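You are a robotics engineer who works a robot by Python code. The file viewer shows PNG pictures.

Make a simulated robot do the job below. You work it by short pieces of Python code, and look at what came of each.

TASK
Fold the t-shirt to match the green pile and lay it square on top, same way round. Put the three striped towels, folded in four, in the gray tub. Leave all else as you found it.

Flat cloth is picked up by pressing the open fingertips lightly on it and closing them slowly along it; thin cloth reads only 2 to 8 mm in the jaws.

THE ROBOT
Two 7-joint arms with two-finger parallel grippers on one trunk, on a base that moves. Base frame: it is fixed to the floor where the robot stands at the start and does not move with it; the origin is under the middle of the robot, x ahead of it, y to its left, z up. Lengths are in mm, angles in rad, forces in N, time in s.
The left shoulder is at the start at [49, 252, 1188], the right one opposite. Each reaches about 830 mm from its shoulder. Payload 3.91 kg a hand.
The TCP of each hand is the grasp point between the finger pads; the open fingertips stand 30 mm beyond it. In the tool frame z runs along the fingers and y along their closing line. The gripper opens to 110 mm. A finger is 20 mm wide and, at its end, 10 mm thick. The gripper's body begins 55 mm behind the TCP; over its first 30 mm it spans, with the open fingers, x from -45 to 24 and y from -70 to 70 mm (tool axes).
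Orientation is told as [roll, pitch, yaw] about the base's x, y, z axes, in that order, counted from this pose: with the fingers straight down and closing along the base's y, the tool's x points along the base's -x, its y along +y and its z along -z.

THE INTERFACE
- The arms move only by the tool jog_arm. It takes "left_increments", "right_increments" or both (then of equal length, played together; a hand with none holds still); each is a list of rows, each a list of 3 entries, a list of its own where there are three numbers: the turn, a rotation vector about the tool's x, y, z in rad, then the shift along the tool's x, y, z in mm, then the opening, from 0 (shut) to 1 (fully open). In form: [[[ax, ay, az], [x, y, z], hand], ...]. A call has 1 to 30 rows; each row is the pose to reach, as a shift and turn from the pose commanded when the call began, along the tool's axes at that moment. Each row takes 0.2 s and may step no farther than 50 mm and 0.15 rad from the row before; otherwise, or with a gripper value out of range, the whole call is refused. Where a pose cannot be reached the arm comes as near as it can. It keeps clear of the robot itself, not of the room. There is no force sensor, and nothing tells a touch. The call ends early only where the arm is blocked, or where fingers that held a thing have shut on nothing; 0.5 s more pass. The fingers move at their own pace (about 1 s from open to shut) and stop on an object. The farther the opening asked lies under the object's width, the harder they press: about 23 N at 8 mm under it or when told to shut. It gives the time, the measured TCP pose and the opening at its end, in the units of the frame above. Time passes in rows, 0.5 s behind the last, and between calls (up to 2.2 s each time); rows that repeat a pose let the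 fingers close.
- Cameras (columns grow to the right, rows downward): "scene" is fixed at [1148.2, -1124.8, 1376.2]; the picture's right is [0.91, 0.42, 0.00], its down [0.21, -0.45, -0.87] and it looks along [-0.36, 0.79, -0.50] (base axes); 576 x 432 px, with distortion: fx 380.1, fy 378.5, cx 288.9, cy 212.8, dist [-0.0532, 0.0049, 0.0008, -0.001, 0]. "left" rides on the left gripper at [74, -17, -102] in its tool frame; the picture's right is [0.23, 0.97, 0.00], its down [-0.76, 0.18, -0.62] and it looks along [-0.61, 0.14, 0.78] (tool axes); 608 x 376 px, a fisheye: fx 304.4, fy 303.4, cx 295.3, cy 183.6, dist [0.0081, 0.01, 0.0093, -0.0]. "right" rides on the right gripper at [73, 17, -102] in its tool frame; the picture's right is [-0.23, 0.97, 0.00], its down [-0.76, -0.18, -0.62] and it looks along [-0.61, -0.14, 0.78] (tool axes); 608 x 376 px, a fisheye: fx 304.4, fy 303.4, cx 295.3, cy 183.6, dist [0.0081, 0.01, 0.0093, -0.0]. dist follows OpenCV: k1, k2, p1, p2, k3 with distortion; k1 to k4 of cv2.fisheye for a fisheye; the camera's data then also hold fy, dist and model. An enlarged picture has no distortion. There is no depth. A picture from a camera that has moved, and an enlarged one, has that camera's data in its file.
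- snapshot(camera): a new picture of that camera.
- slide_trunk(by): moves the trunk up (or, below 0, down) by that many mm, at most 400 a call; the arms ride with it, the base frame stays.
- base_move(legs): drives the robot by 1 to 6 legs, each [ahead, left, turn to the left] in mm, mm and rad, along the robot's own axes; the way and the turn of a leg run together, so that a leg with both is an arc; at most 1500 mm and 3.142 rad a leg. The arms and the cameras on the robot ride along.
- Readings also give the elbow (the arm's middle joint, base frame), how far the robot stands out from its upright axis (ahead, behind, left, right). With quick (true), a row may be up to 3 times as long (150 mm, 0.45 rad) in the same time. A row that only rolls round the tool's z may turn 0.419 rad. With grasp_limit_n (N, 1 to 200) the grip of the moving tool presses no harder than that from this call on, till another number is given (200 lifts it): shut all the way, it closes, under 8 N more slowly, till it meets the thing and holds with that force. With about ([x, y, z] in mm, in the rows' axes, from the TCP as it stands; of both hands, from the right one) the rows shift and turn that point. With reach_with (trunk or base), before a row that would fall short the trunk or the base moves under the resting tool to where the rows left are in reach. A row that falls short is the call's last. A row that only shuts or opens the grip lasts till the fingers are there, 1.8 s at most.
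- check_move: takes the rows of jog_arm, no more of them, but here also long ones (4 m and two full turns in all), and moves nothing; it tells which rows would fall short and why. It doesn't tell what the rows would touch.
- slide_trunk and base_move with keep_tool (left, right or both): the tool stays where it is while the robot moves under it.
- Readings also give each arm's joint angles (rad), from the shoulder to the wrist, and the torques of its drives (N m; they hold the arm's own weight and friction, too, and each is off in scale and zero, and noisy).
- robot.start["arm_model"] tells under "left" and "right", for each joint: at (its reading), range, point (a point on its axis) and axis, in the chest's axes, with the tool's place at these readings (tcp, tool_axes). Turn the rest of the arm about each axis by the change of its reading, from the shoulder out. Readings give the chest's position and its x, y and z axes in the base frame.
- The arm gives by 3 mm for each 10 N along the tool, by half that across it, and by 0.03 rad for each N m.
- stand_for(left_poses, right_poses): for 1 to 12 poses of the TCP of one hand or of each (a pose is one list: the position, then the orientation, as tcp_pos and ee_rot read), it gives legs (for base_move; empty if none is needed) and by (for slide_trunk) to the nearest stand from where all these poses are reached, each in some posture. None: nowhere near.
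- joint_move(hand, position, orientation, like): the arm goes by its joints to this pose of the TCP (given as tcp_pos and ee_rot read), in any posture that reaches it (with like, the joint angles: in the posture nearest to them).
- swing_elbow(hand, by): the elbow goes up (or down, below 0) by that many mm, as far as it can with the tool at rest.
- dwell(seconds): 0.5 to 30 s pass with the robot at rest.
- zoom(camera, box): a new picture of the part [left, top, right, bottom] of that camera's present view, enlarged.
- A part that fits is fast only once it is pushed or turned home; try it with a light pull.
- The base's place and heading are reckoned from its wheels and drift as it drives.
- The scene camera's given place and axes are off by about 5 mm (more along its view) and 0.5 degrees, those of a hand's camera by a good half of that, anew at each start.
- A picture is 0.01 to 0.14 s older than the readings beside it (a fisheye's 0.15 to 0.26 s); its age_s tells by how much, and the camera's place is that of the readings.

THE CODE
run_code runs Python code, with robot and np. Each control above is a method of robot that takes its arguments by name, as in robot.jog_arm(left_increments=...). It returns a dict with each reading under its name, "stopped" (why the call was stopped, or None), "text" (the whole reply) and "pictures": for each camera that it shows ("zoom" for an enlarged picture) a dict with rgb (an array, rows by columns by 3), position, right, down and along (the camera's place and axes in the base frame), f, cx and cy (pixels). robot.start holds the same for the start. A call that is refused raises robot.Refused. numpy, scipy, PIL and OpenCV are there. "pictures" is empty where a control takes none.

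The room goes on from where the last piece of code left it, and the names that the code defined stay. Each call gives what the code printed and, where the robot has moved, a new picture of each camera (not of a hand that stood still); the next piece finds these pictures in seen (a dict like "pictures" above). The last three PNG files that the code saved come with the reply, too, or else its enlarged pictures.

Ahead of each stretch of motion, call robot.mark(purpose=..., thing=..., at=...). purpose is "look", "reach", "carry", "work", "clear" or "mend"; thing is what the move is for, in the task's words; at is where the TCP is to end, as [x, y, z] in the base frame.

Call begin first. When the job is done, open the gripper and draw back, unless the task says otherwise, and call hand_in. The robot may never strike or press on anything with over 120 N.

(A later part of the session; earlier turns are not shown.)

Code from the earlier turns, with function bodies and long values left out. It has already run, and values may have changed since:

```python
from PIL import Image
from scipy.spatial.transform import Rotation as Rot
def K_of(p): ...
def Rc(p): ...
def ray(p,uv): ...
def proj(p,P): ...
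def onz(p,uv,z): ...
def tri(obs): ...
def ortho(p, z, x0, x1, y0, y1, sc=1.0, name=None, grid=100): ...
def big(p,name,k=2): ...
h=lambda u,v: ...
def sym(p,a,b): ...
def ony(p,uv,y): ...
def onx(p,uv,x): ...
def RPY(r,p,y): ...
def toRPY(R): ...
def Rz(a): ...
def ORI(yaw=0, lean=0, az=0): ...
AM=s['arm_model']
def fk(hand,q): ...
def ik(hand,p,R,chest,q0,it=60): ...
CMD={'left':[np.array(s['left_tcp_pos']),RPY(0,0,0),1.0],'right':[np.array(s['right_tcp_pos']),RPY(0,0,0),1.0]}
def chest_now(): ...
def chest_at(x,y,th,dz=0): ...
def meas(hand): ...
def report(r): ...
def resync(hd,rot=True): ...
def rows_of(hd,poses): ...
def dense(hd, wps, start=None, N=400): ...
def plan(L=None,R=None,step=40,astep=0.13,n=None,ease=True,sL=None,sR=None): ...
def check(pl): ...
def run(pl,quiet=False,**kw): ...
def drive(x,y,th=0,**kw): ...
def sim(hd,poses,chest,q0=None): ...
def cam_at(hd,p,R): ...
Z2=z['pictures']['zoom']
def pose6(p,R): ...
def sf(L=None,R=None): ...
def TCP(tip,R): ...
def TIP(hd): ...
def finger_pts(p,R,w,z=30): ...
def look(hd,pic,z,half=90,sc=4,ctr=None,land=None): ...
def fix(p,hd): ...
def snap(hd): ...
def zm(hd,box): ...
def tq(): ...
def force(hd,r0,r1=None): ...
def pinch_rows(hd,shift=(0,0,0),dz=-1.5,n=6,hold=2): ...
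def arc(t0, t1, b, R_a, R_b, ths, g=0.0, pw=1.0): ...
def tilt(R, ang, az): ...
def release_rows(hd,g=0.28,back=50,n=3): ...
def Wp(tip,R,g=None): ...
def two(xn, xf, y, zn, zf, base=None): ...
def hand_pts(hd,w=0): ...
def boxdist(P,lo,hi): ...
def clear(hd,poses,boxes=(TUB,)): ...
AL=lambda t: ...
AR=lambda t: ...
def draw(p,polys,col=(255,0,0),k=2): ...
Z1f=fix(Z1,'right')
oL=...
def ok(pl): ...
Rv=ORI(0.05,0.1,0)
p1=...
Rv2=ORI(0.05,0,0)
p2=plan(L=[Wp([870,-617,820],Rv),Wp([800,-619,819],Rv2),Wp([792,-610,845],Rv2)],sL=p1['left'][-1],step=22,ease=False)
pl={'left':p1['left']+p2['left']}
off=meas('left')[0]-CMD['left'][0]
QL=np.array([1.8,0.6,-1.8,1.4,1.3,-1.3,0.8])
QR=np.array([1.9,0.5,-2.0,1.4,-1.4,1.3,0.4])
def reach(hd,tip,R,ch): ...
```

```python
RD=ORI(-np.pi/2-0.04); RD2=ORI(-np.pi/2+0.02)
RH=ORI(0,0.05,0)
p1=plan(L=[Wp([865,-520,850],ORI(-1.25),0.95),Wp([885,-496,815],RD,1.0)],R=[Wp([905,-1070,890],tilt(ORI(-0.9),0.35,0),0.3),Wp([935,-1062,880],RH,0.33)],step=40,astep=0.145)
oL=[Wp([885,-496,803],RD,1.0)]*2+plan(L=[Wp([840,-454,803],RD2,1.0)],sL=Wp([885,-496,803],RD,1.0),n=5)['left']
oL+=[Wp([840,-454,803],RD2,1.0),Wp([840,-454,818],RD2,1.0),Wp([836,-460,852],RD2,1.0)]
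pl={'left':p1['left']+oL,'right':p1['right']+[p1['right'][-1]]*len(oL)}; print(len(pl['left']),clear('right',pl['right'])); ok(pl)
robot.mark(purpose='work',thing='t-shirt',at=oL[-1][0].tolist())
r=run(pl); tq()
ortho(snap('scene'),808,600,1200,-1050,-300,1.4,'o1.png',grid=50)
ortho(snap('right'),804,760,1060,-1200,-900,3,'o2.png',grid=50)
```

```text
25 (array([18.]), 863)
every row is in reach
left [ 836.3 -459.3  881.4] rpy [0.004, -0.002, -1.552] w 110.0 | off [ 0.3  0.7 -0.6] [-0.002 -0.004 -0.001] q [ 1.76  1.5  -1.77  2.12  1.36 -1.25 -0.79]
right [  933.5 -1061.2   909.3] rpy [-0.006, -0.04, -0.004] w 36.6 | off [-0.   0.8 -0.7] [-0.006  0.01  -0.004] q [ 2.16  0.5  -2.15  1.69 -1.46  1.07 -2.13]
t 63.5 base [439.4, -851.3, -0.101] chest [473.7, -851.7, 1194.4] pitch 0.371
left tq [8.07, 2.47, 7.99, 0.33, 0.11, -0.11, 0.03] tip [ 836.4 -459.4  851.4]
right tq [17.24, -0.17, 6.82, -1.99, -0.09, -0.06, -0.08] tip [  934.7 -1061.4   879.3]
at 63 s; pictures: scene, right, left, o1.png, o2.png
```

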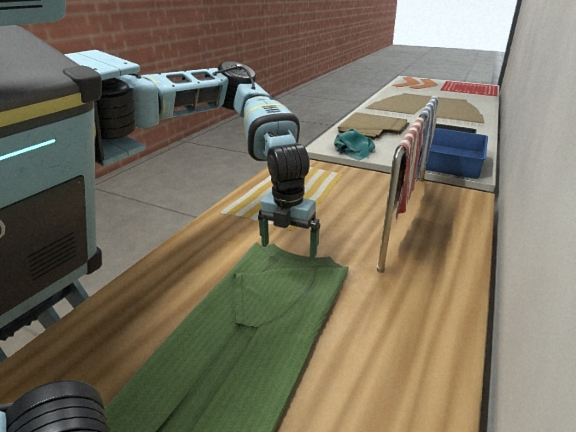

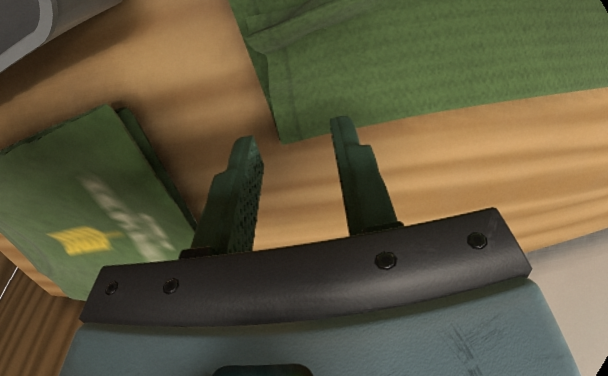

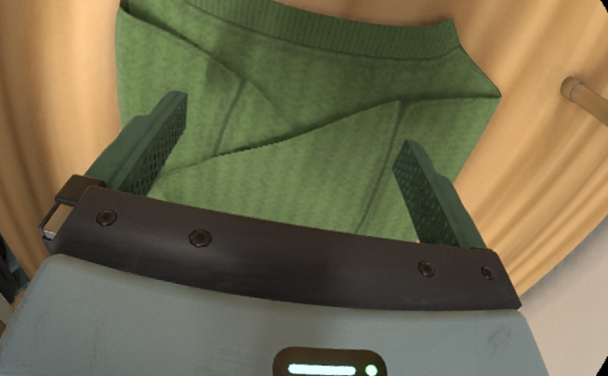

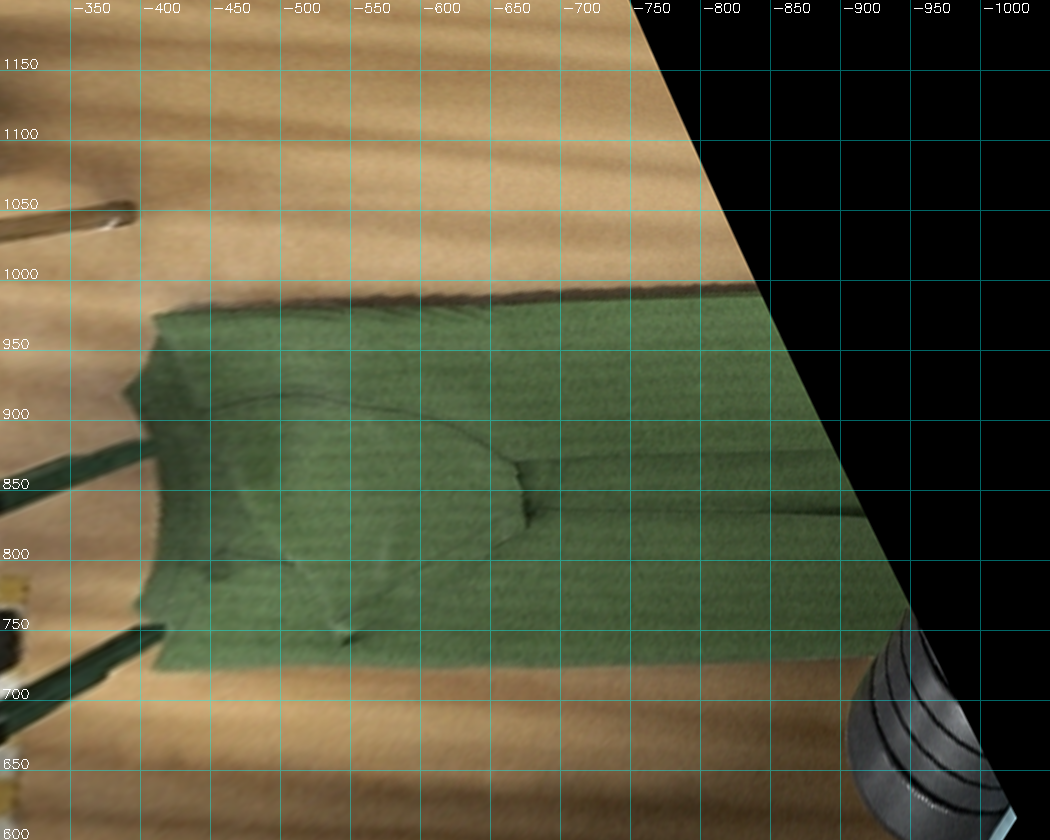

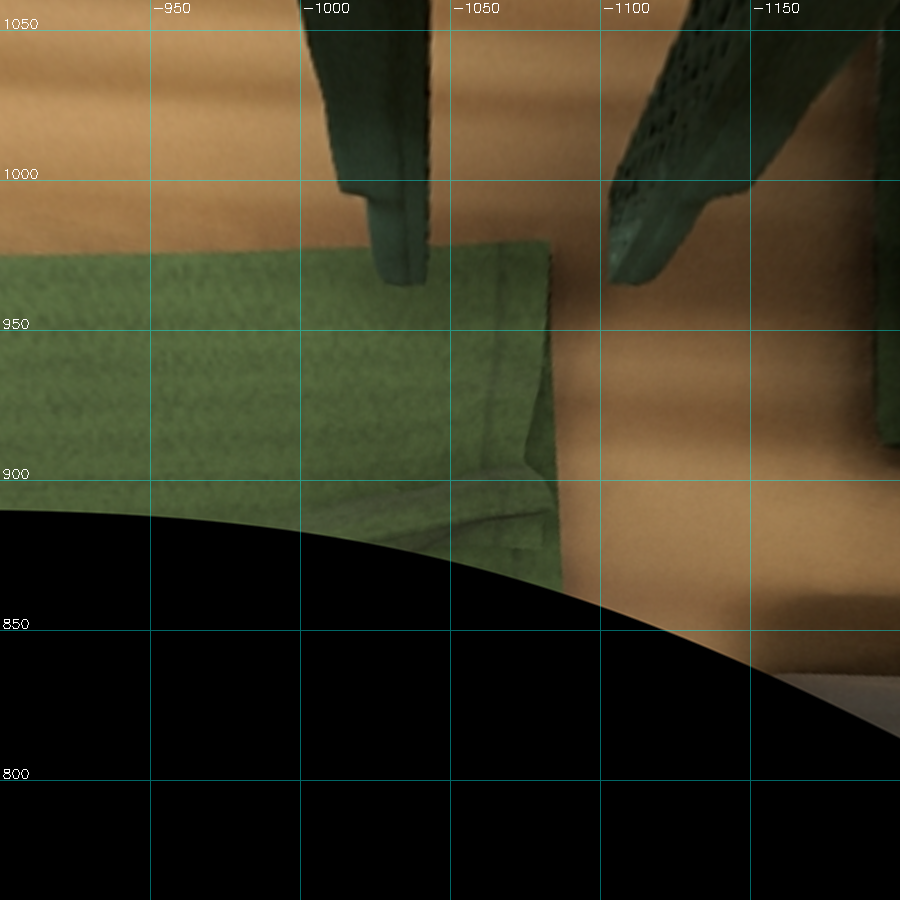

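```python
P7={k:snap(k) for k in('left','right','scene')}
ortho(P7['left'],808,670,1090,-620,-350,2.5,'o1.png',grid=50)
# pile again, from the right camera
print(tri([(P7['right'],(107,105)),(fix(Z2,'right'),h(222,444))]))
a=ortho(P7['right'],828,850,1250,-1600,-1150,1.6,grid=50); b=ortho(fix(Z2,'right'),828,850,1250,-1600,-1150,1.6,grid=50)
Image.fromarray(np.hstack([a,b])).save('o2.png')
print('leg',onz(Z1f,[h(683,50),h(695,78)],0))
```

```text
(array([  898.6, -1189.1,   832.9]), [array([-0.7,  3.1]), array([-2.4, -1.6])])
leg [[  461.0851205  -1590.46763476     0.        ]
 [  488.32467917 -1591.81602181     0.        ]]
at 63 s; pictures: o1.png, o2.png
```

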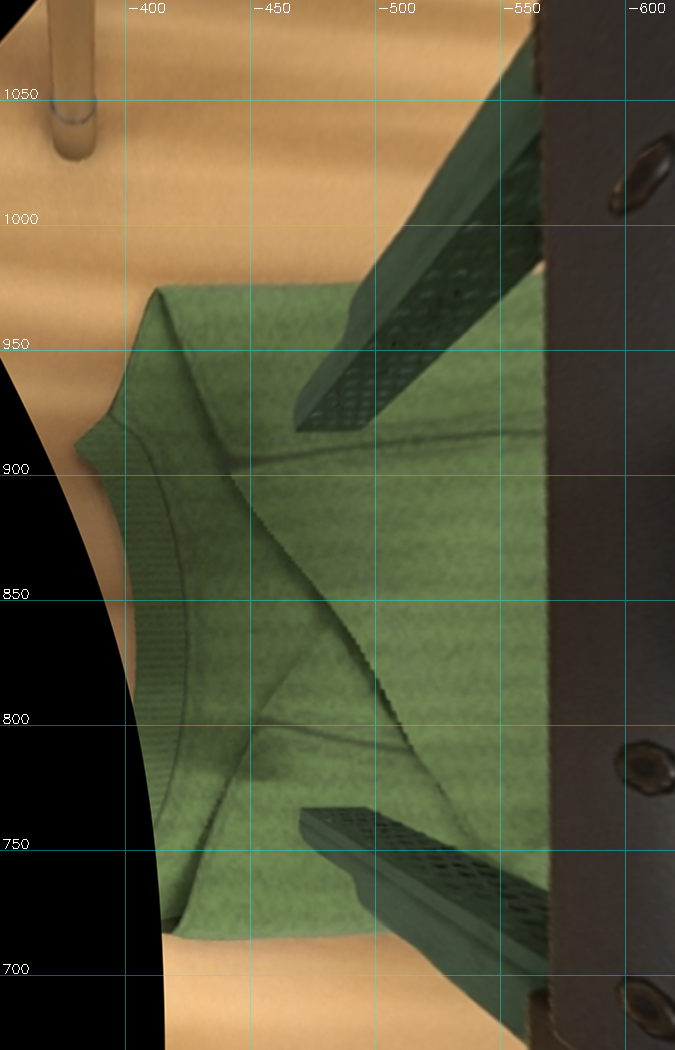

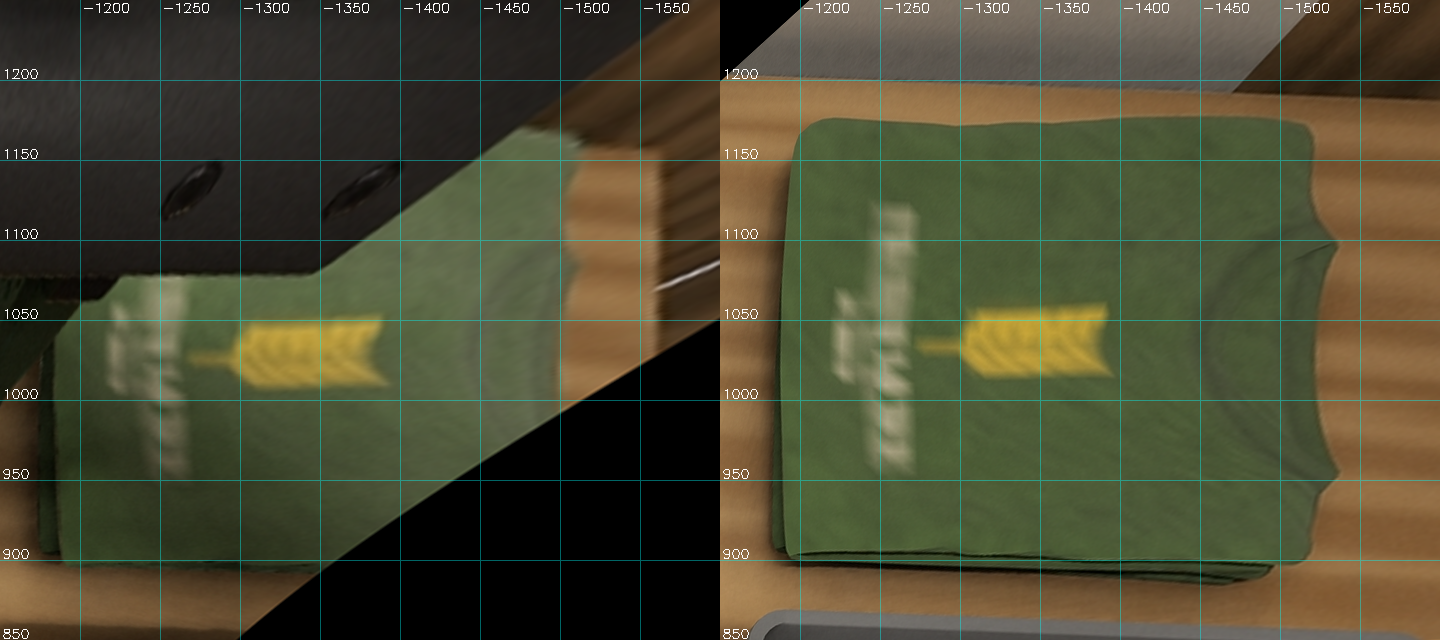

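```python
RHl=ORI(0.03,0.0,0); RHr=Rot.from_rotvec([0.006,0,0]).as_matrix()@ORI(0.035,0.0,0)
pl=plan(L=[Wp([800,-700,900],ORI(-0.8),0.6),Wp([755,-1000,880],RHl,0.35),Wp([744,-1066,828],RHl,0.35)],R=[Wp([945,-1059,826],RHr,0.35)],step=47)
print(len(pl['left'])); ok(pl)
robot.mark(purpose='reach',thing='t-shirt',at=pl['left'][-1][0].tolist())
r=run(pl); tq(); rfree=r
Image.fromarray(np.hstack([look('left',snap('left'),807),look('right',snap('right'),806)])).save('o1.png')
```

```text
16
every row is in reach
left [  742.4 -1065.3   858.2] rpy [-0.002, 0.0, 0.032] w 37.8 | off [-1.6  0.7  0.2] [-0.002 -0.     0.002] q [ 1.62 -0.31 -1.71  1.38  1.27 -1.48  1.86]
right [  945.1 -1058.4   855.1] rpy [0.003, 0.005, 0.033] w 36.6 | off [ 0.1  0.8 -0.9] [-0.003  0.005 -0.002] q [ 2.03  0.44 -2.15  1.53 -1.45  1.03 -2.24]
t 67.2 base [439.4, -851.3, -0.101] chest [473.7, -851.6, 1195.3] pitch 0.37
left tq [12.71, -3.17, 8.16, 1.51, -0.04, 0.1, 0.05] tip [  742.4 -1065.4   828.2]
right tq [17.48, -0.57, 6.25, -1.86, -0.04, -0.12, -0.22] tip [  944.9 -1058.3   825.1]
at 67 s; pictures: scene, right, left, o1.png
```

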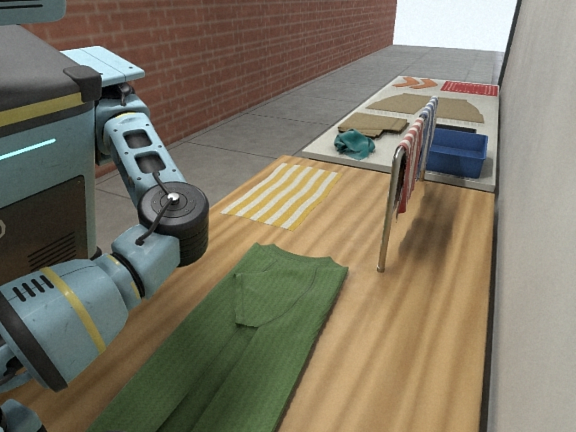

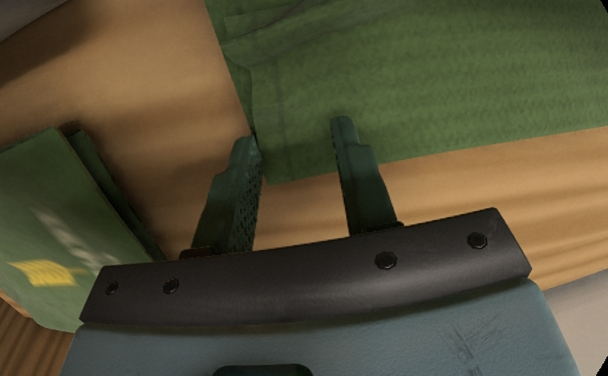

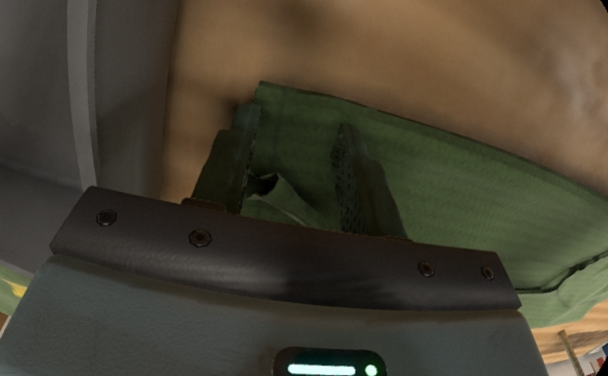

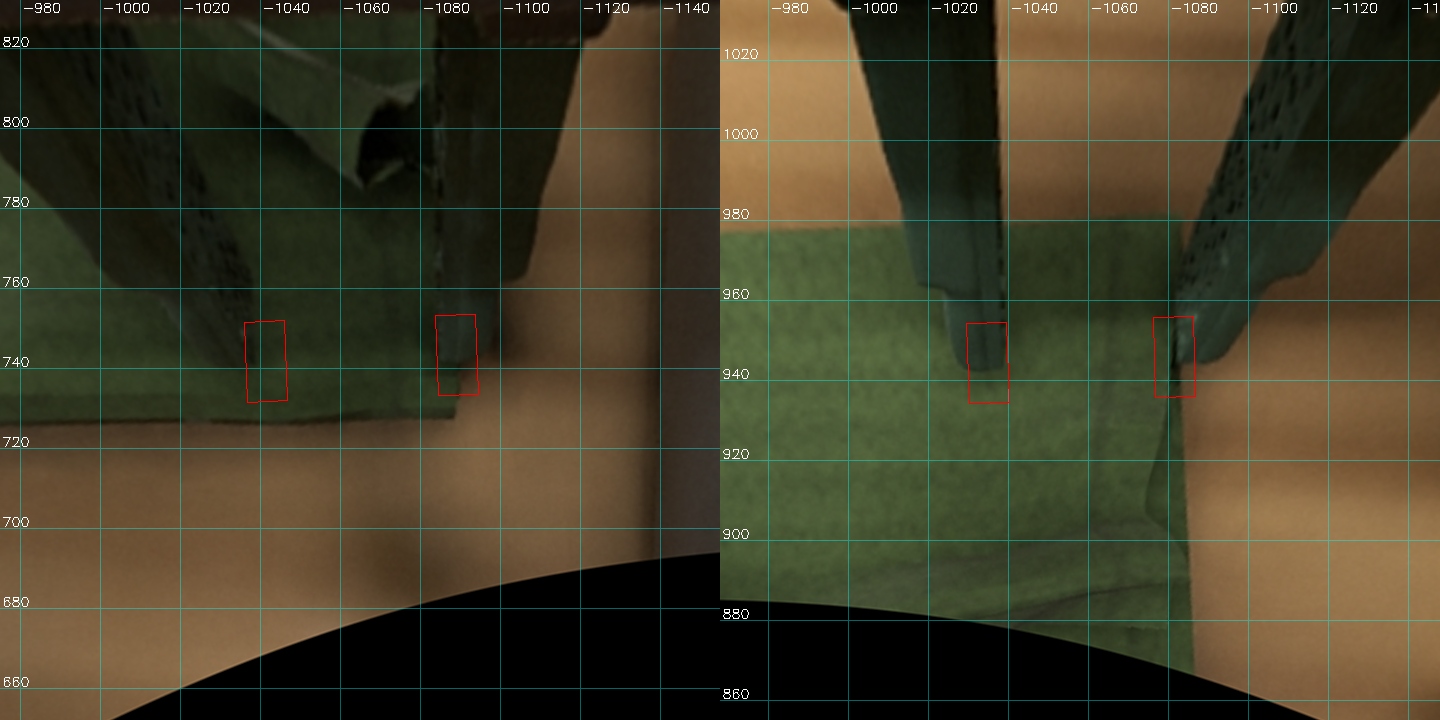

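```python
for hd in CMD: resync(hd,rot=False)
pl={'left':[Wp([752,-1062.5,817],RHl,0.35),Wp([754,-1062.5,807],RHl,0.35),Wp([754,-1062.5,801],RHl,0.35)],'right':[Wp([949,-1055,815],RHr,0.35),Wp([950,-1055,805],RHr,0.35),Wp([950,-1055,799.5],RHr,0.35)]}
r=run(pl); tq(); print(force('left',rfree),force('right',rfree))
```

```text
left [  754.6 -1062.    833.8] rpy [-0.003, 0.0, 0.03] w 37.8 | off [0.6 0.5 2.8] [-0.003 -0.     0.   ] q [ 1.58 -0.3  -1.74  1.32  1.25 -1.44  1.81]
right [  950.1 -1055.    832.2] rpy [0.0, 0.004, 0.031] w 36.9 | off [0.1 0.2 2.7] [-0.006  0.004 -0.004] q [ 1.97  0.41 -2.15  1.47 -1.47  1.01 -2.26]
t 68.1 base [439.4, -851.3, -0.101] chest [472.9, -851.0, 1195.5] pitch 0.369
left tq [10.96, -3.61, 5.94, 1.14, 0.07, 0.21, 0.07] tip [  754.6 -1062.1   803.8]
right tq [16.11, -0.63, 5.17, -0.93, 0.03, -0.19, -0.12] tip [  950.  -1055.    802.2]
[0.9 0.7 6. ] [ 0.5 -0.4  2.9]
at 68 s; pictures: scene, right, left
```

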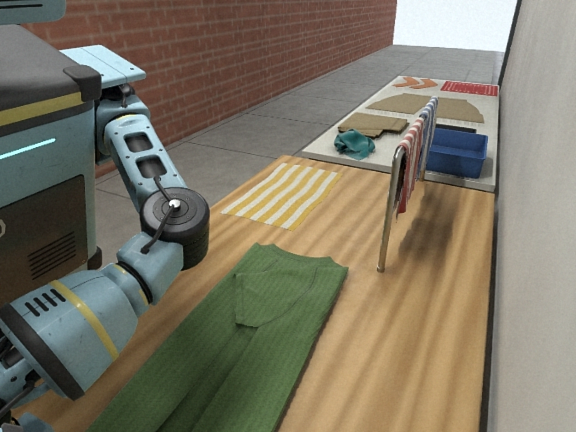

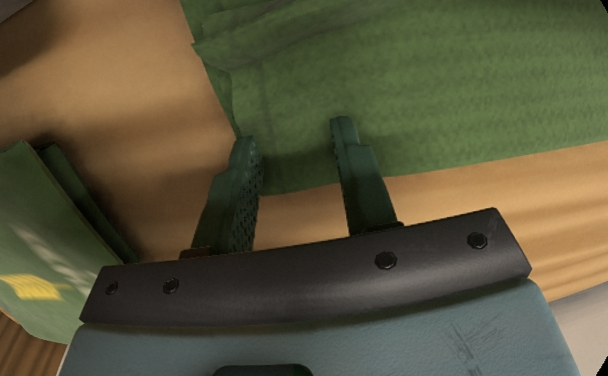

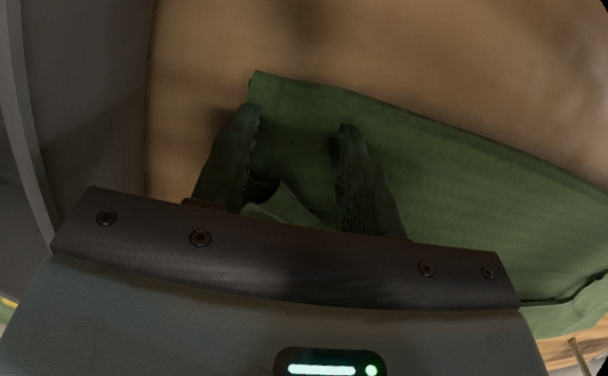

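```python
robot.mark(purpose='work',thing='t-shirt',at=(CMD['right'][0]+[0,14,0]).tolist())
pl={'left':pinch_rows('left',(-0.5,14,0),dz=-0.3),'right':pinch_rows('right',(-0.5,14,0),dz=-0.6)}
r=run(pl); tq()
big(zm('left',[200,40,400,220]),'o1.png',1); big(zm('right',[200,40,400,220]),'o2.png',1)
```

```text
left [  753.6 -1050.3   833.9] rpy [-0.007, 0.002, 0.026] w 6.2 | off [ 0.1 -1.8  3.2] [-0.007  0.002 -0.004] q [ 1.58 -0.26 -1.74  1.39  1.24 -1.44  1.83]
right [  949.7 -1042.7   831.5] rpy [-0.002, 0.0, 0.033] w 3.4 | off [ 0.2 -1.5  2.6] [-0.008 -0.    -0.002] q [ 1.97  0.38 -2.15  1.47 -1.48  1.01 -2.23]
t 70.1 base [439.4, -851.3, -0.101] chest [472.8, -851.8, 1195.0] pitch 0.369
left tq [11.22, -1.41, 5.15, 0.46, 0.22, -0.59, 0.01] tip [  753.5 -1050.5   803.9]
right tq [14.8, -1.38, 5.29, -0.44, 0.19, -0.42, -0.1] tip [  949.7 -1042.8   801.5]
at 70 s; pictures: scene, right, left, o1.png, o2.png
```

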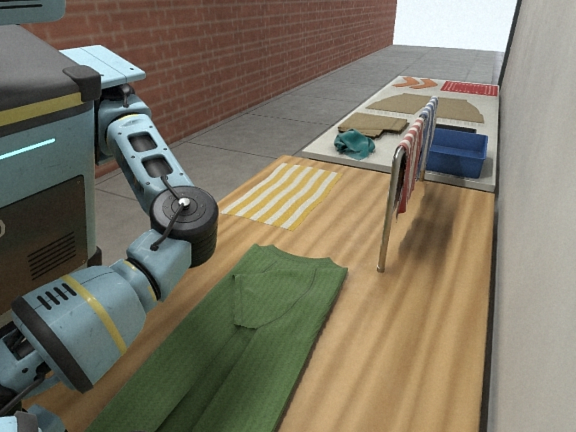

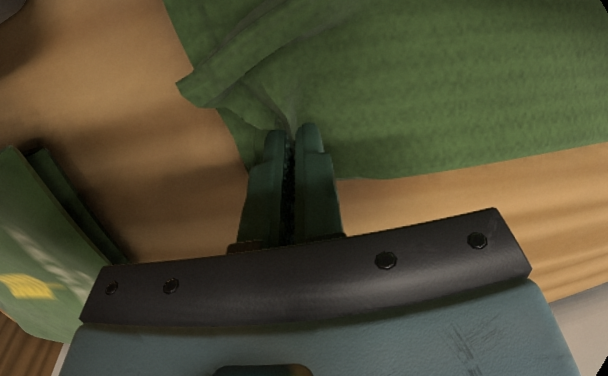

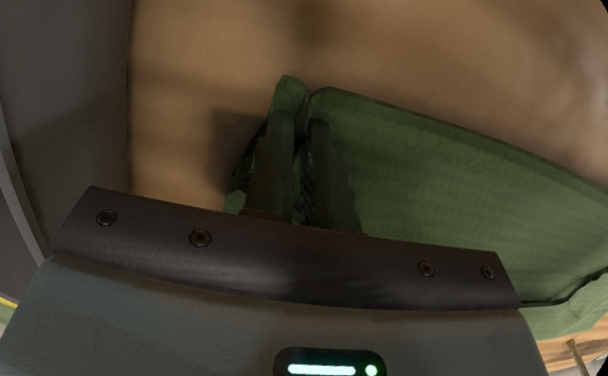

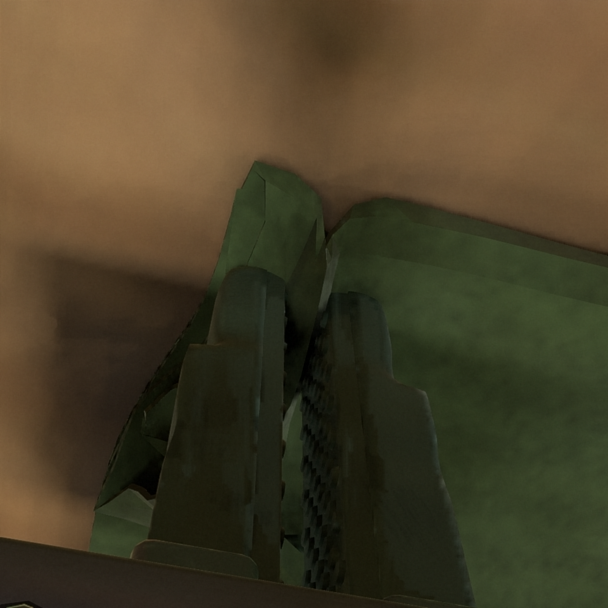

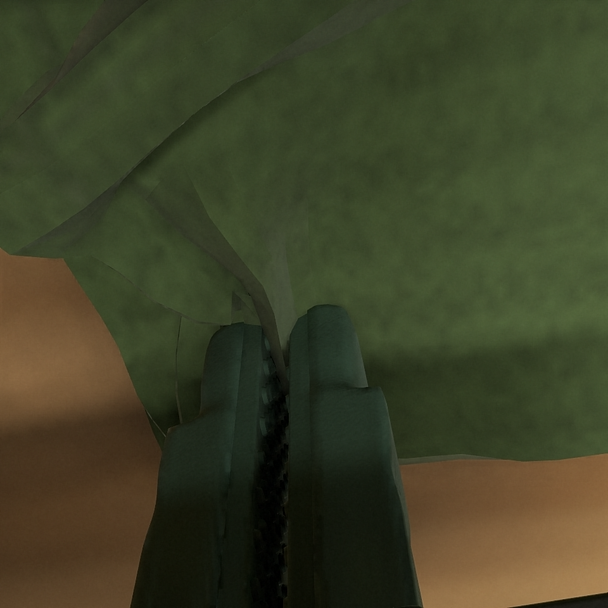

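```python
def twoy(x,yo,yi,zo,zi,yaw=0.0,lean=0.0):
    # outer and inner finger's inner faces at yo, yi; their lowest edges at zo, zi (outer lower)
    w=abs(yi-yo); sg=np.sign(yi-yo); t=np.arcsin((zi-zo)/(w+10)); R=tilt(ORI(yaw,lean,yaw),t,yaw+sg*np.pi/2)
    zc=zi-w/2*np.sin(t)+10*np.sin(abs(lean)); return (TCP([x,(yo+yi)/2,zc],R),R,w/110)
p,R_,g=CMD['right']
h1=twoy(950,-1088,-1040,812,816,0.035)
o=[(p+[0,-6,5],R_,0.2),((p+h1[0])/2+[0,-4,8],h1[1],0.4),h1]
robot.mark(purpose='mend',thing='t-shirt',at=h1[0].tolist())
r=run({'right':o}); tq(); rfree=r
Image.fromarray(look('right',snap('right'),804)).save('o1.png')
```

```text
left [  753.9 -1049.8   834. ] rpy [-0.007, 0.003, 0.026] w 6.2 | off [ 0.4 -1.3  3.3] [-0.007  0.003 -0.004] q [ 1.58 -0.26 -1.74  1.39  1.24 -1.44  1.83]
right [  949.8 -1066.    845. ] rpy [0.066, 0.005, 0.035] w 48.0 | off [-0.3  0.1  0.7] [-0.003  0.005  0.   ] q [ 2.    0.48 -2.13  1.5  -1.42  0.99 -2.32]
t 71.1 base [439.4, -851.3, -0.101] chest [473.3, -851.6, 1194.8] pitch 0.37
left tq [11.07, -2.03, 5.05, -0.02, 0.03, -0.5, -0.01] tip [  753.8 -1050.    804. ]
right tq [18.37, 0.67, 6.83, -1.21, -0.01, 0.01, -0.12] tip [  949.6 -1064.    815.1]
at 71 s; pictures: scene, right, o1.png
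```

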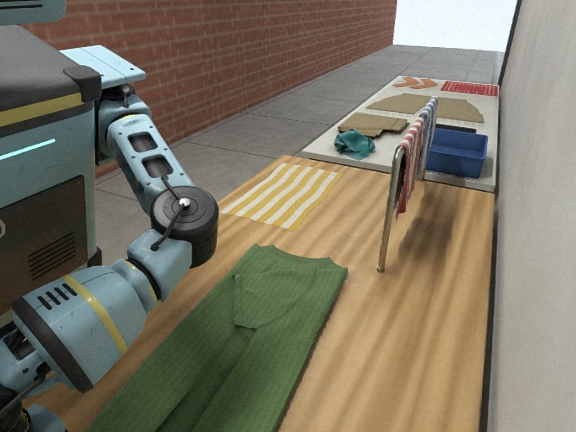

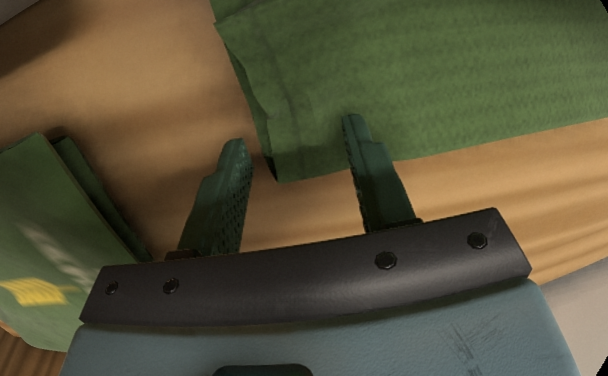

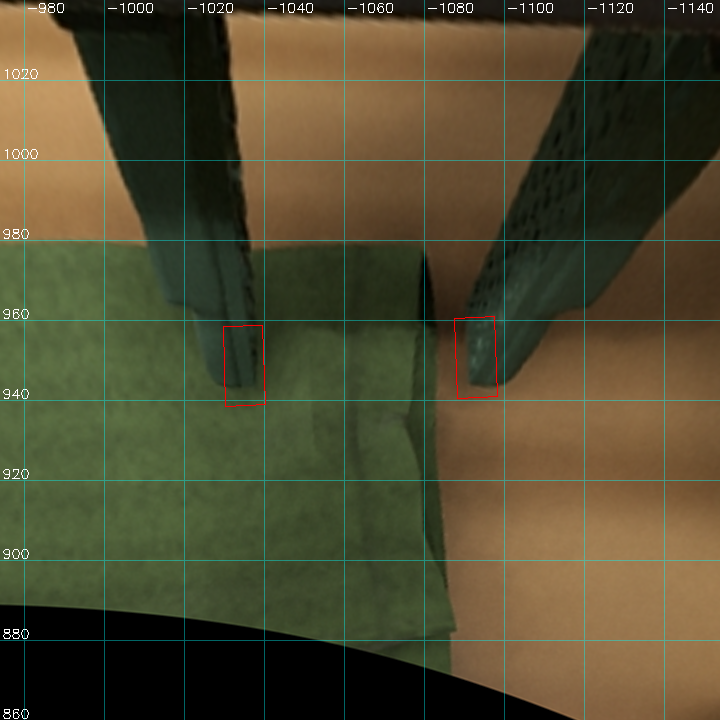

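```python
resync('right',rot=False)
o=[twoy(956,-1087,-1039,803,806.5,0.035),twoy(956,-1087,-1039,795.7,799.2,0.035),twoy(956,-1087,-1039,795.7,799.2,0.035)]
for w,dz in((41,3.5),(34,3.5),(27,3.3),(20,3),(13,2.6),(7,2.2)):
    o.append(twoy(956,-1039-w,-1039,799.2-dz,799.2,0.035))
o+=[(o[-1][0],o[-1][1],0.0)]*3
robot.mark(purpose='work',thing='t-shirt',at=o[-1][0].tolist())
r=run({'right':o}); tq(); print(force('right',rfree))
big(zm('right',[200,40,400,220]),'o2.png',1)
```

```text
left [  753.8 -1049.9   833.9] rpy [-0.007, 0.002, 0.026] w 6.2 | off [ 0.3 -1.4  3.2] [-0.007  0.002 -0.004] q [ 1.58 -0.26 -1.74  1.39  1.24 -1.44  1.83]
right [  956.2 -1047.1   830.3] rpy [0.124, 0.005, 0.035] w 8.4 | off [ 0.1 -0.7  1.8] [-0.006  0.005  0.   ] q [ 1.93  0.44 -2.1   1.44 -1.39  0.96 -2.36]
t 78.8 base [439.4, -851.3, -0.101] chest [472.9, -851.7, 1194.9] pitch 0.37
left tq [11.25, -1.87, 4.93, 0.66, 0.09, -0.4, 0.01] tip [  753.7 -1050.1   803.9]
right tq [15.14, -0.44, 5.28, -0.65, 0.14, -0.28, -0.12] tip [  955.9 -1043.4   800.5]
[-0.3 -2.2  7. ]
at 79 s; pictures: scene, right, o2.png
```

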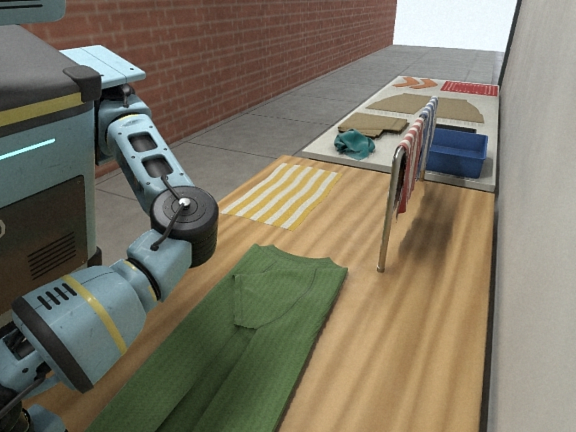

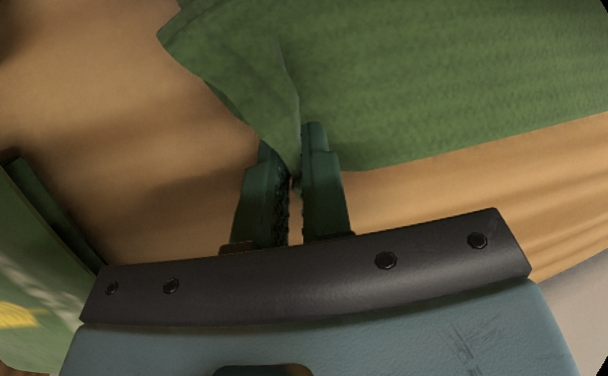

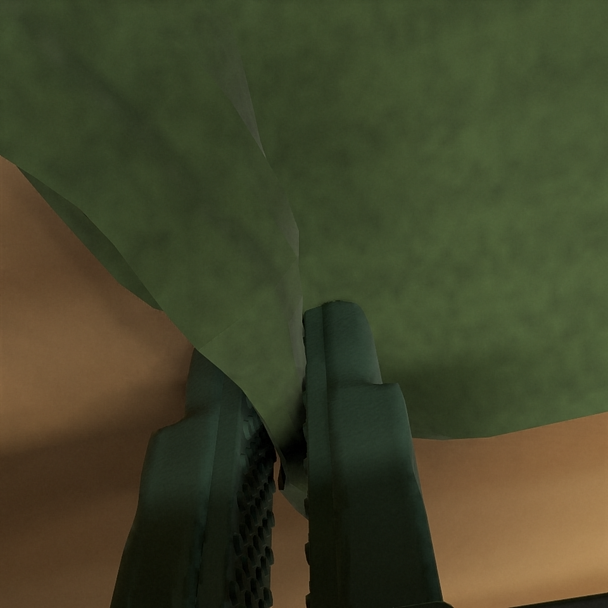

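```python
tL0=np.array([753.7,-1048,804.]); tR0=np.array([956,-1043,801.])
tL1=np.array([746,-450,824.]); tR1=np.array([948,-447,822.])
RL0=CMD['left'][1]; RR0=CMD['right'][1]
RL1=tilt(ORI(0.01,0.1,0),0.62,-np.pi/2); RR1=tilt(ORI(0.01,0.25,0),0.62,-np.pi/2)
AL=lambda t:arc(tL0,tL1,225,RL0,RL1,t); AR=lambda t:arc(tR0,tR1,225,RR0,RR1,t)
ths=np.array([0.04,0.13,0.26,0.40,0.54,0.68,0.81,0.89])
pl={'left':AL(ths),'right':AR(ths)}; ok(pl)
ch=chest_at(439,-475,-0.1); ths3=np.array([2.33,2.46,2.6,2.74,2.88,3.01,3.1,np.pi])
for hd,A in(('left',AL),('right',AR)):
    w,m,q=sim(hd,A(ths),chest_now()); print(hd,w,m,q.round(2)); w,m,q=sim(hd,A(ths3),ch,q); print(hd,w,m,q.round(2))
robot.mark(purpose='work',thing='t-shirt',at=pl['right'][-1][0].tolist())
r=run(pl); tq()
```

```text
every row is in reach
left 0.7 0.15 [ 1.81  0.16 -1.43  2.09  1.42 -1.59  2.04]
left 0.5 0.03 [ 1.29  0.85 -1.63  2.38  0.68 -0.91  1.78]
right 0.7 0.47 [ 2.27  0.16 -2.    1.49 -1.3   1.29 -2.07]
right 41.6 0.01 [ 1.48 -0.39 -1.57  0.76 -2.51  1.84 -2.13]
left [ 752.1 -931.6 1012. ] rpy [-0.174, -0.023, 0.032] w 3.7 | off [ 0.7  0.4 -0.1] [ 0.002  0.001 -0.003] q [ 1.81  0.17 -1.43  2.09  1.42 -1.6   2.04]
right [ 954.2 -930.5 1008.9] rpy [-0.087, -0.056, 0.056] w 8.4 | off [ 1.7 -0.3 -0.7] [-0.004  0.008  0.003] q [ 2.27  0.16 -2.    1.48 -1.29  1.3  -2.08]
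t 81.0 base [439.4, -851.4, -0.101] chest [474.0, -852.3, 1194.6] pitch 0.371
left tq [13.97, 0.18, 8.44, -0.04, -0.15, 0.19, 0.08] tip [ 752.9 -936.8  982.5]
right tq [17.44, 1.61, 6.68, -3.03, -0.2, -0.12, -0.22] tip [ 956.  -933.   979.1]
at 81 s; pictures: scene, right, left
```

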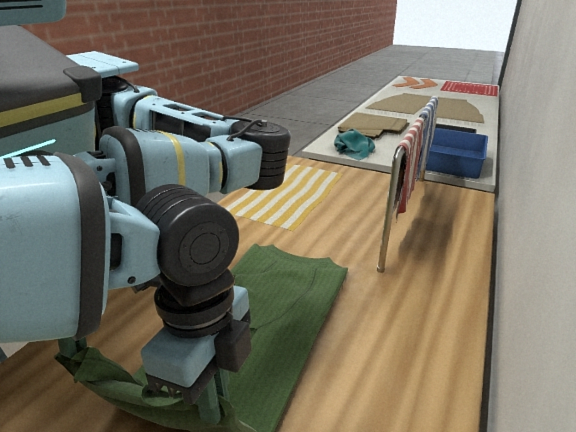

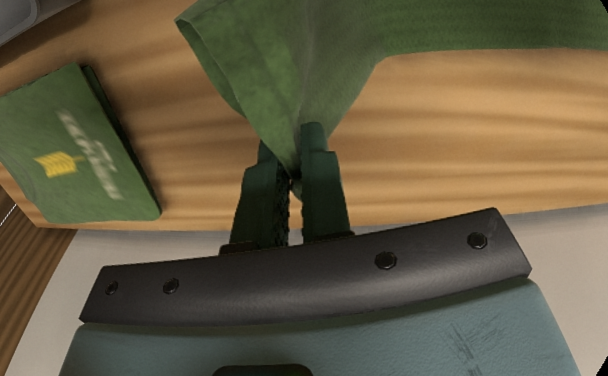

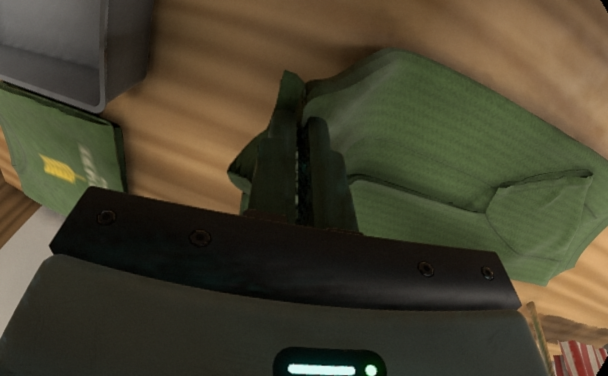

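```python
big(zm('left',[200,30,400,230]),'o1.png',1); big(zm('scene',[30,310,270,432]),'o2.png',2)
for by in(-475,-440,-410):
  for tl in(0.62,0.45,0.3):
    RL1=tilt(ORI(0.01,0.0,0),tl,-np.pi/2); RR1=tilt(ORI(0.01,0.15,0),tl,-np.pi/2)
    ch=chest_at(439,by,-0.1)
    print(by,tl,[sim(hd,A(ths3),ch)[:2] for hd,A in(('left',AL),('right',AR))])
```

```text
-475 0.62 [(np.float64(0.4), np.float64(0.08)), (np.float64(80.5), np.float64(0.01))]
-475 0.45 [(np.float64(0.3), np.float64(0.12)), (np.float64(0.6), np.float64(0.01))]
-475 0.3 [(np.float64(0.3), np.float64(0.16)), (np.float64(0.2), np.float64(0.06))]
-440 0.62 [(np.float64(0.3), np.float64(0.14)), (np.float64(0.5), np.float64(0.01))]
-440 0.45 [(np.float64(0.3), np.float64(0.18)), (np.float64(0.2), np.float64(0.05))]
-440 0.3 [(np.float64(0.5), np.float64(0.23)), (np.float64(0.2), np.float64(0.15))]
-410 0.62 [(np.float64(0.3), np.float64(0.2)), (np.float64(0.3), np.float64(0.02))]
-410 0.45 [(np.float64(0.3), np.float64(0.25)), (np.float64(0.2), np.float64(0.13))]
-410 0.3 [(np.float64(0.2), np.float64(0.31)), (np.float64(0.2), np.float64(0.23))]
at 82 s; pictures: o1.png, o2.png
```

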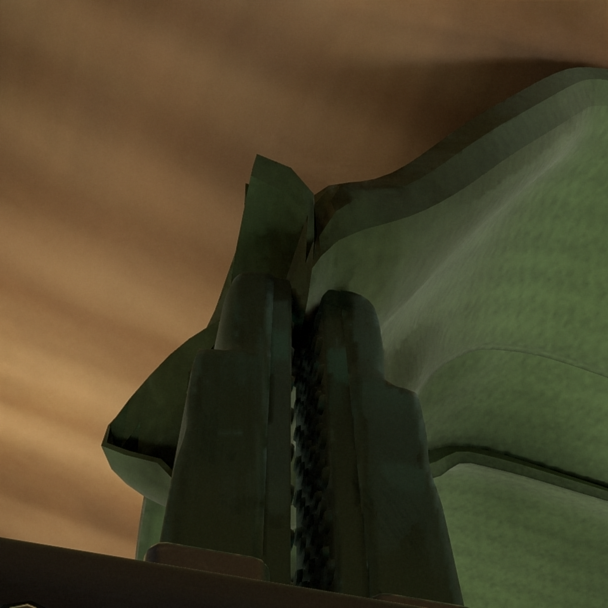

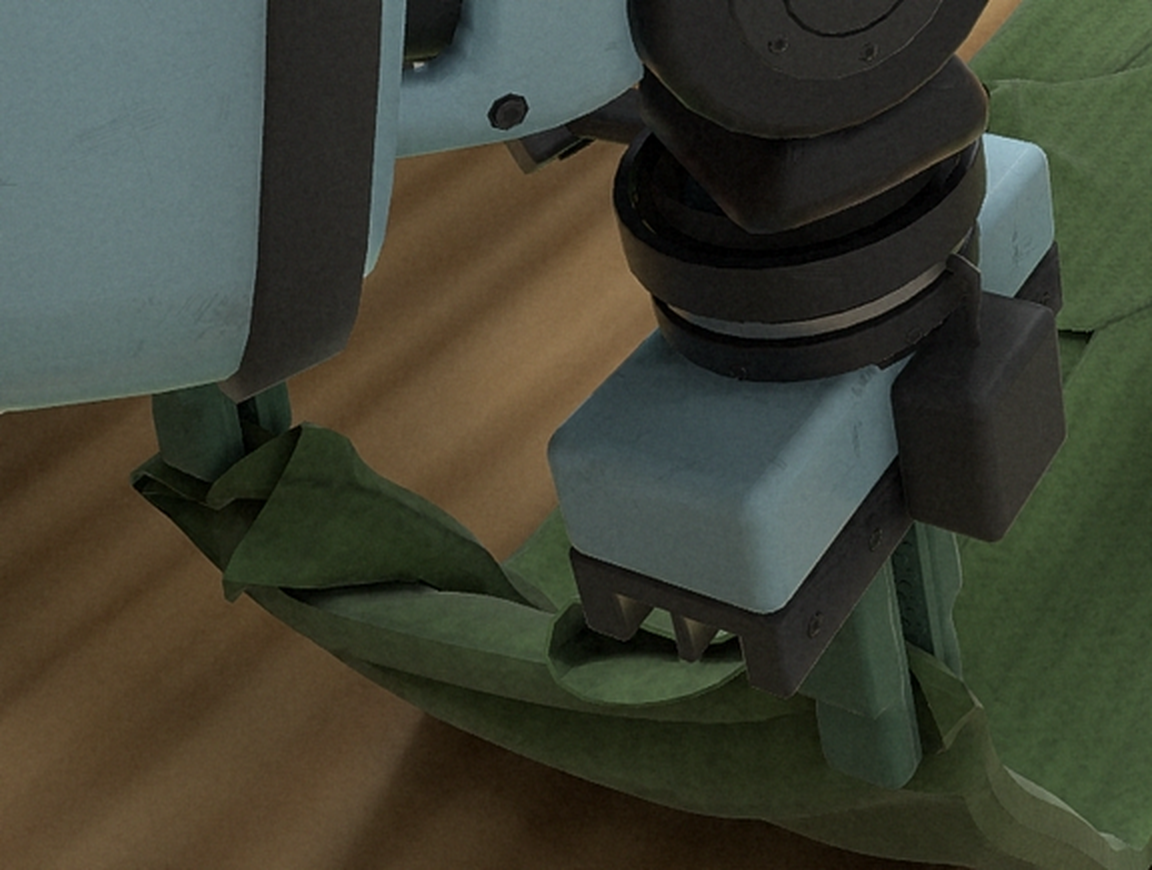

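```python
robot.mark(purpose='work',thing='t-shirt',at=[954,-515,1009])
r=drive(441,-435,-0.1); tq()
P8={k:snap(k) for k in('left','right','scene')}
ortho(P8['scene'],808,600,1200,-1050,-300,1.4,'o1.png',grid=50)
Image.fromarray(np.hstack([ortho(P8[k],807,660,1120,-700,-280,1.6,grid=50) for k in('left','right')])).save('o2.png')
```

```text
left [ 754.8 -510.5 1011.9] rpy [-0.176, -0.023, 0.032] w 3.7 | off [-5.  -2.  -0.2] [0.    0.    0.001] q [ 1.81  0.16 -1.43  2.09  1.42 -1.6   2.03]
right [ 956.  -508.5 1008.4] rpy [-0.087, -0.056, 0.056] w 8.4 | off [-4.8 -1.  -1.2] [-0.004  0.008  0.007] q [ 2.27  0.16 -2.    1.48 -1.29  1.3  -2.08]
t 85.6 base [448.1, -426.7, -0.105] chest [476.0, -430.6, 1194.5] pitch 0.371
left tq [14.08, -0.49, 8.42, -0.14, -0.08, 0.21, 0.02] tip [ 755.6 -515.7  982.4]
right tq [17.73, 1.94, 6.8, -2.95, -0.15, 0.0, -0.1] tip [ 957.8 -511.   978.6]
at 86 s; pictures: scene, right, left, o1.png, o2.png
```

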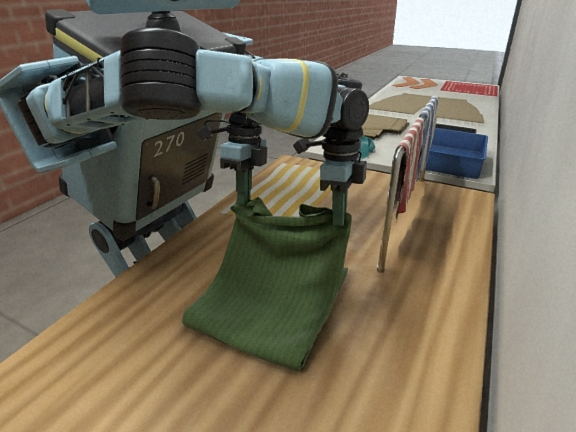

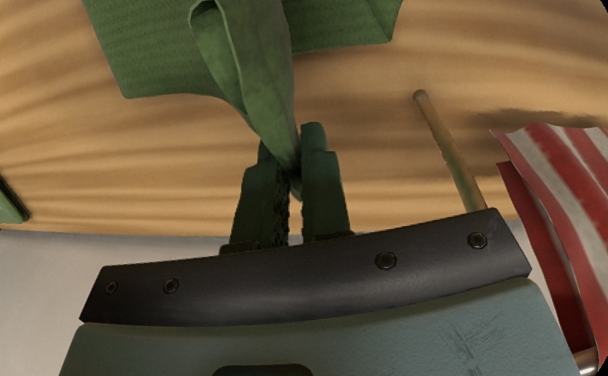

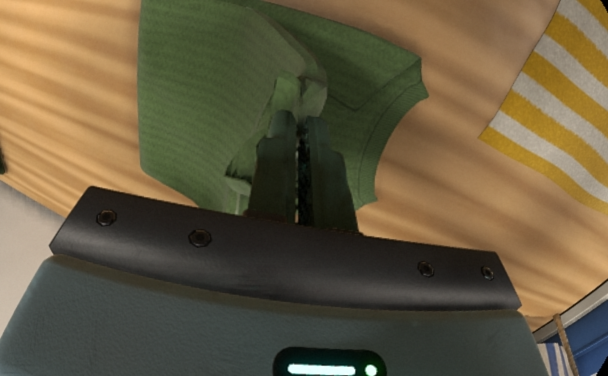

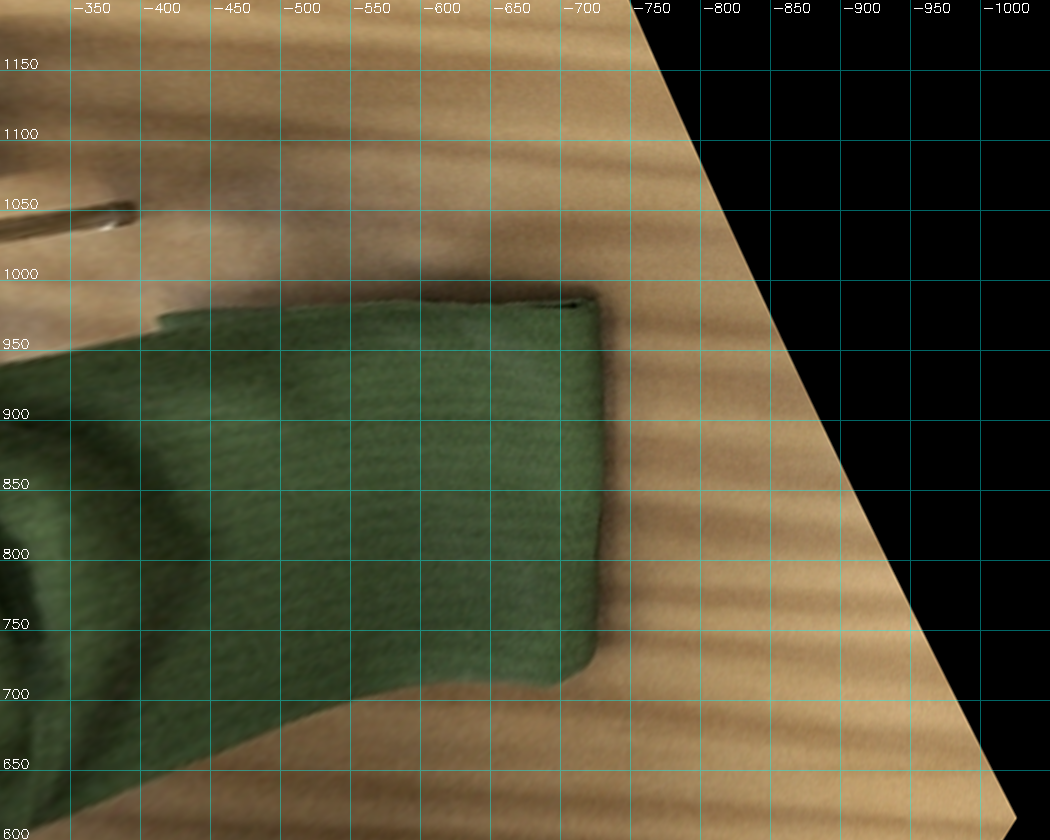

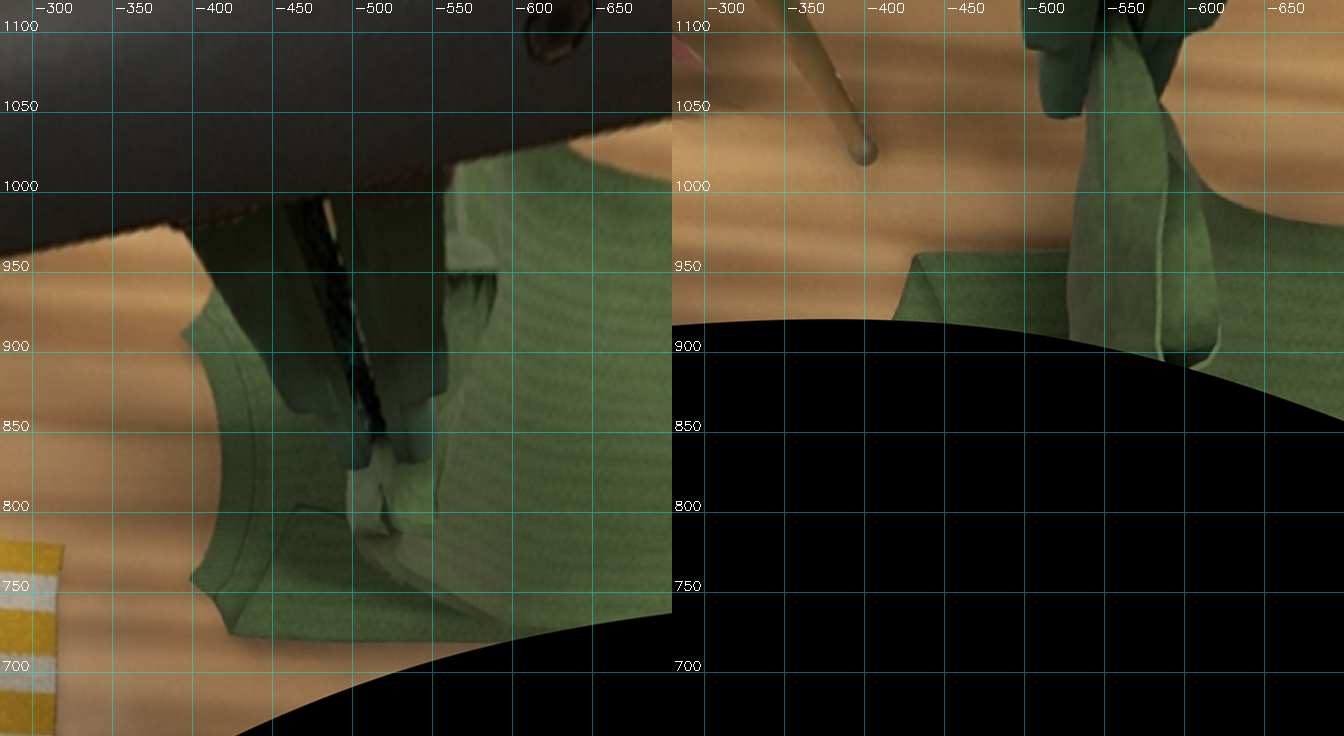

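```python
for hd in CMD: resync(hd,rot=False)
RL1=tilt(ORI(0.01,0.0,0),0.45,-np.pi/2); RR1=tilt(ORI(0.01,0.15,0),0.45,-np.pi/2)
def blend(Ra,Rb,f): return Rot.from_rotvec(Rot.from_matrix(Rb@Ra.T).as_rotvec()*f).as_matrix()@Ra
pl=plan(L=[Wp([751,-484,915],blend(CMD['left'][1],RL1,0.45)),Wp([748,-466,855],blend(CMD['left'][1],RL1,0.85)),Wp([747,-462,826],RL1)],
        R=[Wp([951,-485,912],blend(CMD['right'][1],RR1,0.45)),Wp([945,-470,852],blend(CMD['right'][1],RR1,0.85)),Wp([944,-467,824],RR1)],step=28)
ok(pl)
robot.mark(purpose='work',thing='t-shirt',at=pl['right'][-1][0].tolist())
r=run(pl); tq()
P9={k:snap(k) for k in('left','right','scene')}
ortho(P9['scene'],815,600,1200,-1050,-300,1.4,'o1.png',grid=50)
Image.fromarray(np.hstack([look(k,P9[k],812) for k in('left','right')])).save('o2.png')
big(zm('scene',[170,200,390,390]),'o3.png',2)
```

```text
every row is in reach
left [ 746.9 -449.5  853.1] rpy [-0.447, 0.005, 0.009] w 3.7 | off [-0.1 -0.5  0.1] [ 0.003  0.001 -0.   ] q [ 1.44  0.55 -1.66  2.24  0.91 -1.14  1.84]
right [ 938.  -456.3  851.1] rpy [-0.456, -0.126, 0.082] w 8.4 | off [-1.5 -2.2  0.4] [-0.001  0.005  0.007] q [ 1.95 -0.23 -2.16  1.19 -1.6   1.42 -1.85]
t 88.0 base [448.1, -427.0, -0.105] chest [476.3, -432.1, 1194.7] pitch 0.371
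left tq [12.16, 0.95, 7.23, 3.46, 0.07, 0.36, 0.04] tip [ 746.9 -462.5  826. ]
right tq [16.34, -0.21, 5.38, -2.62, -0.22, 0.38, -0.08] tip [ 942.5 -469.2  824.4]
at 88 s; pictures: scene, right, left, o1.png, o2.png, o3.png
```

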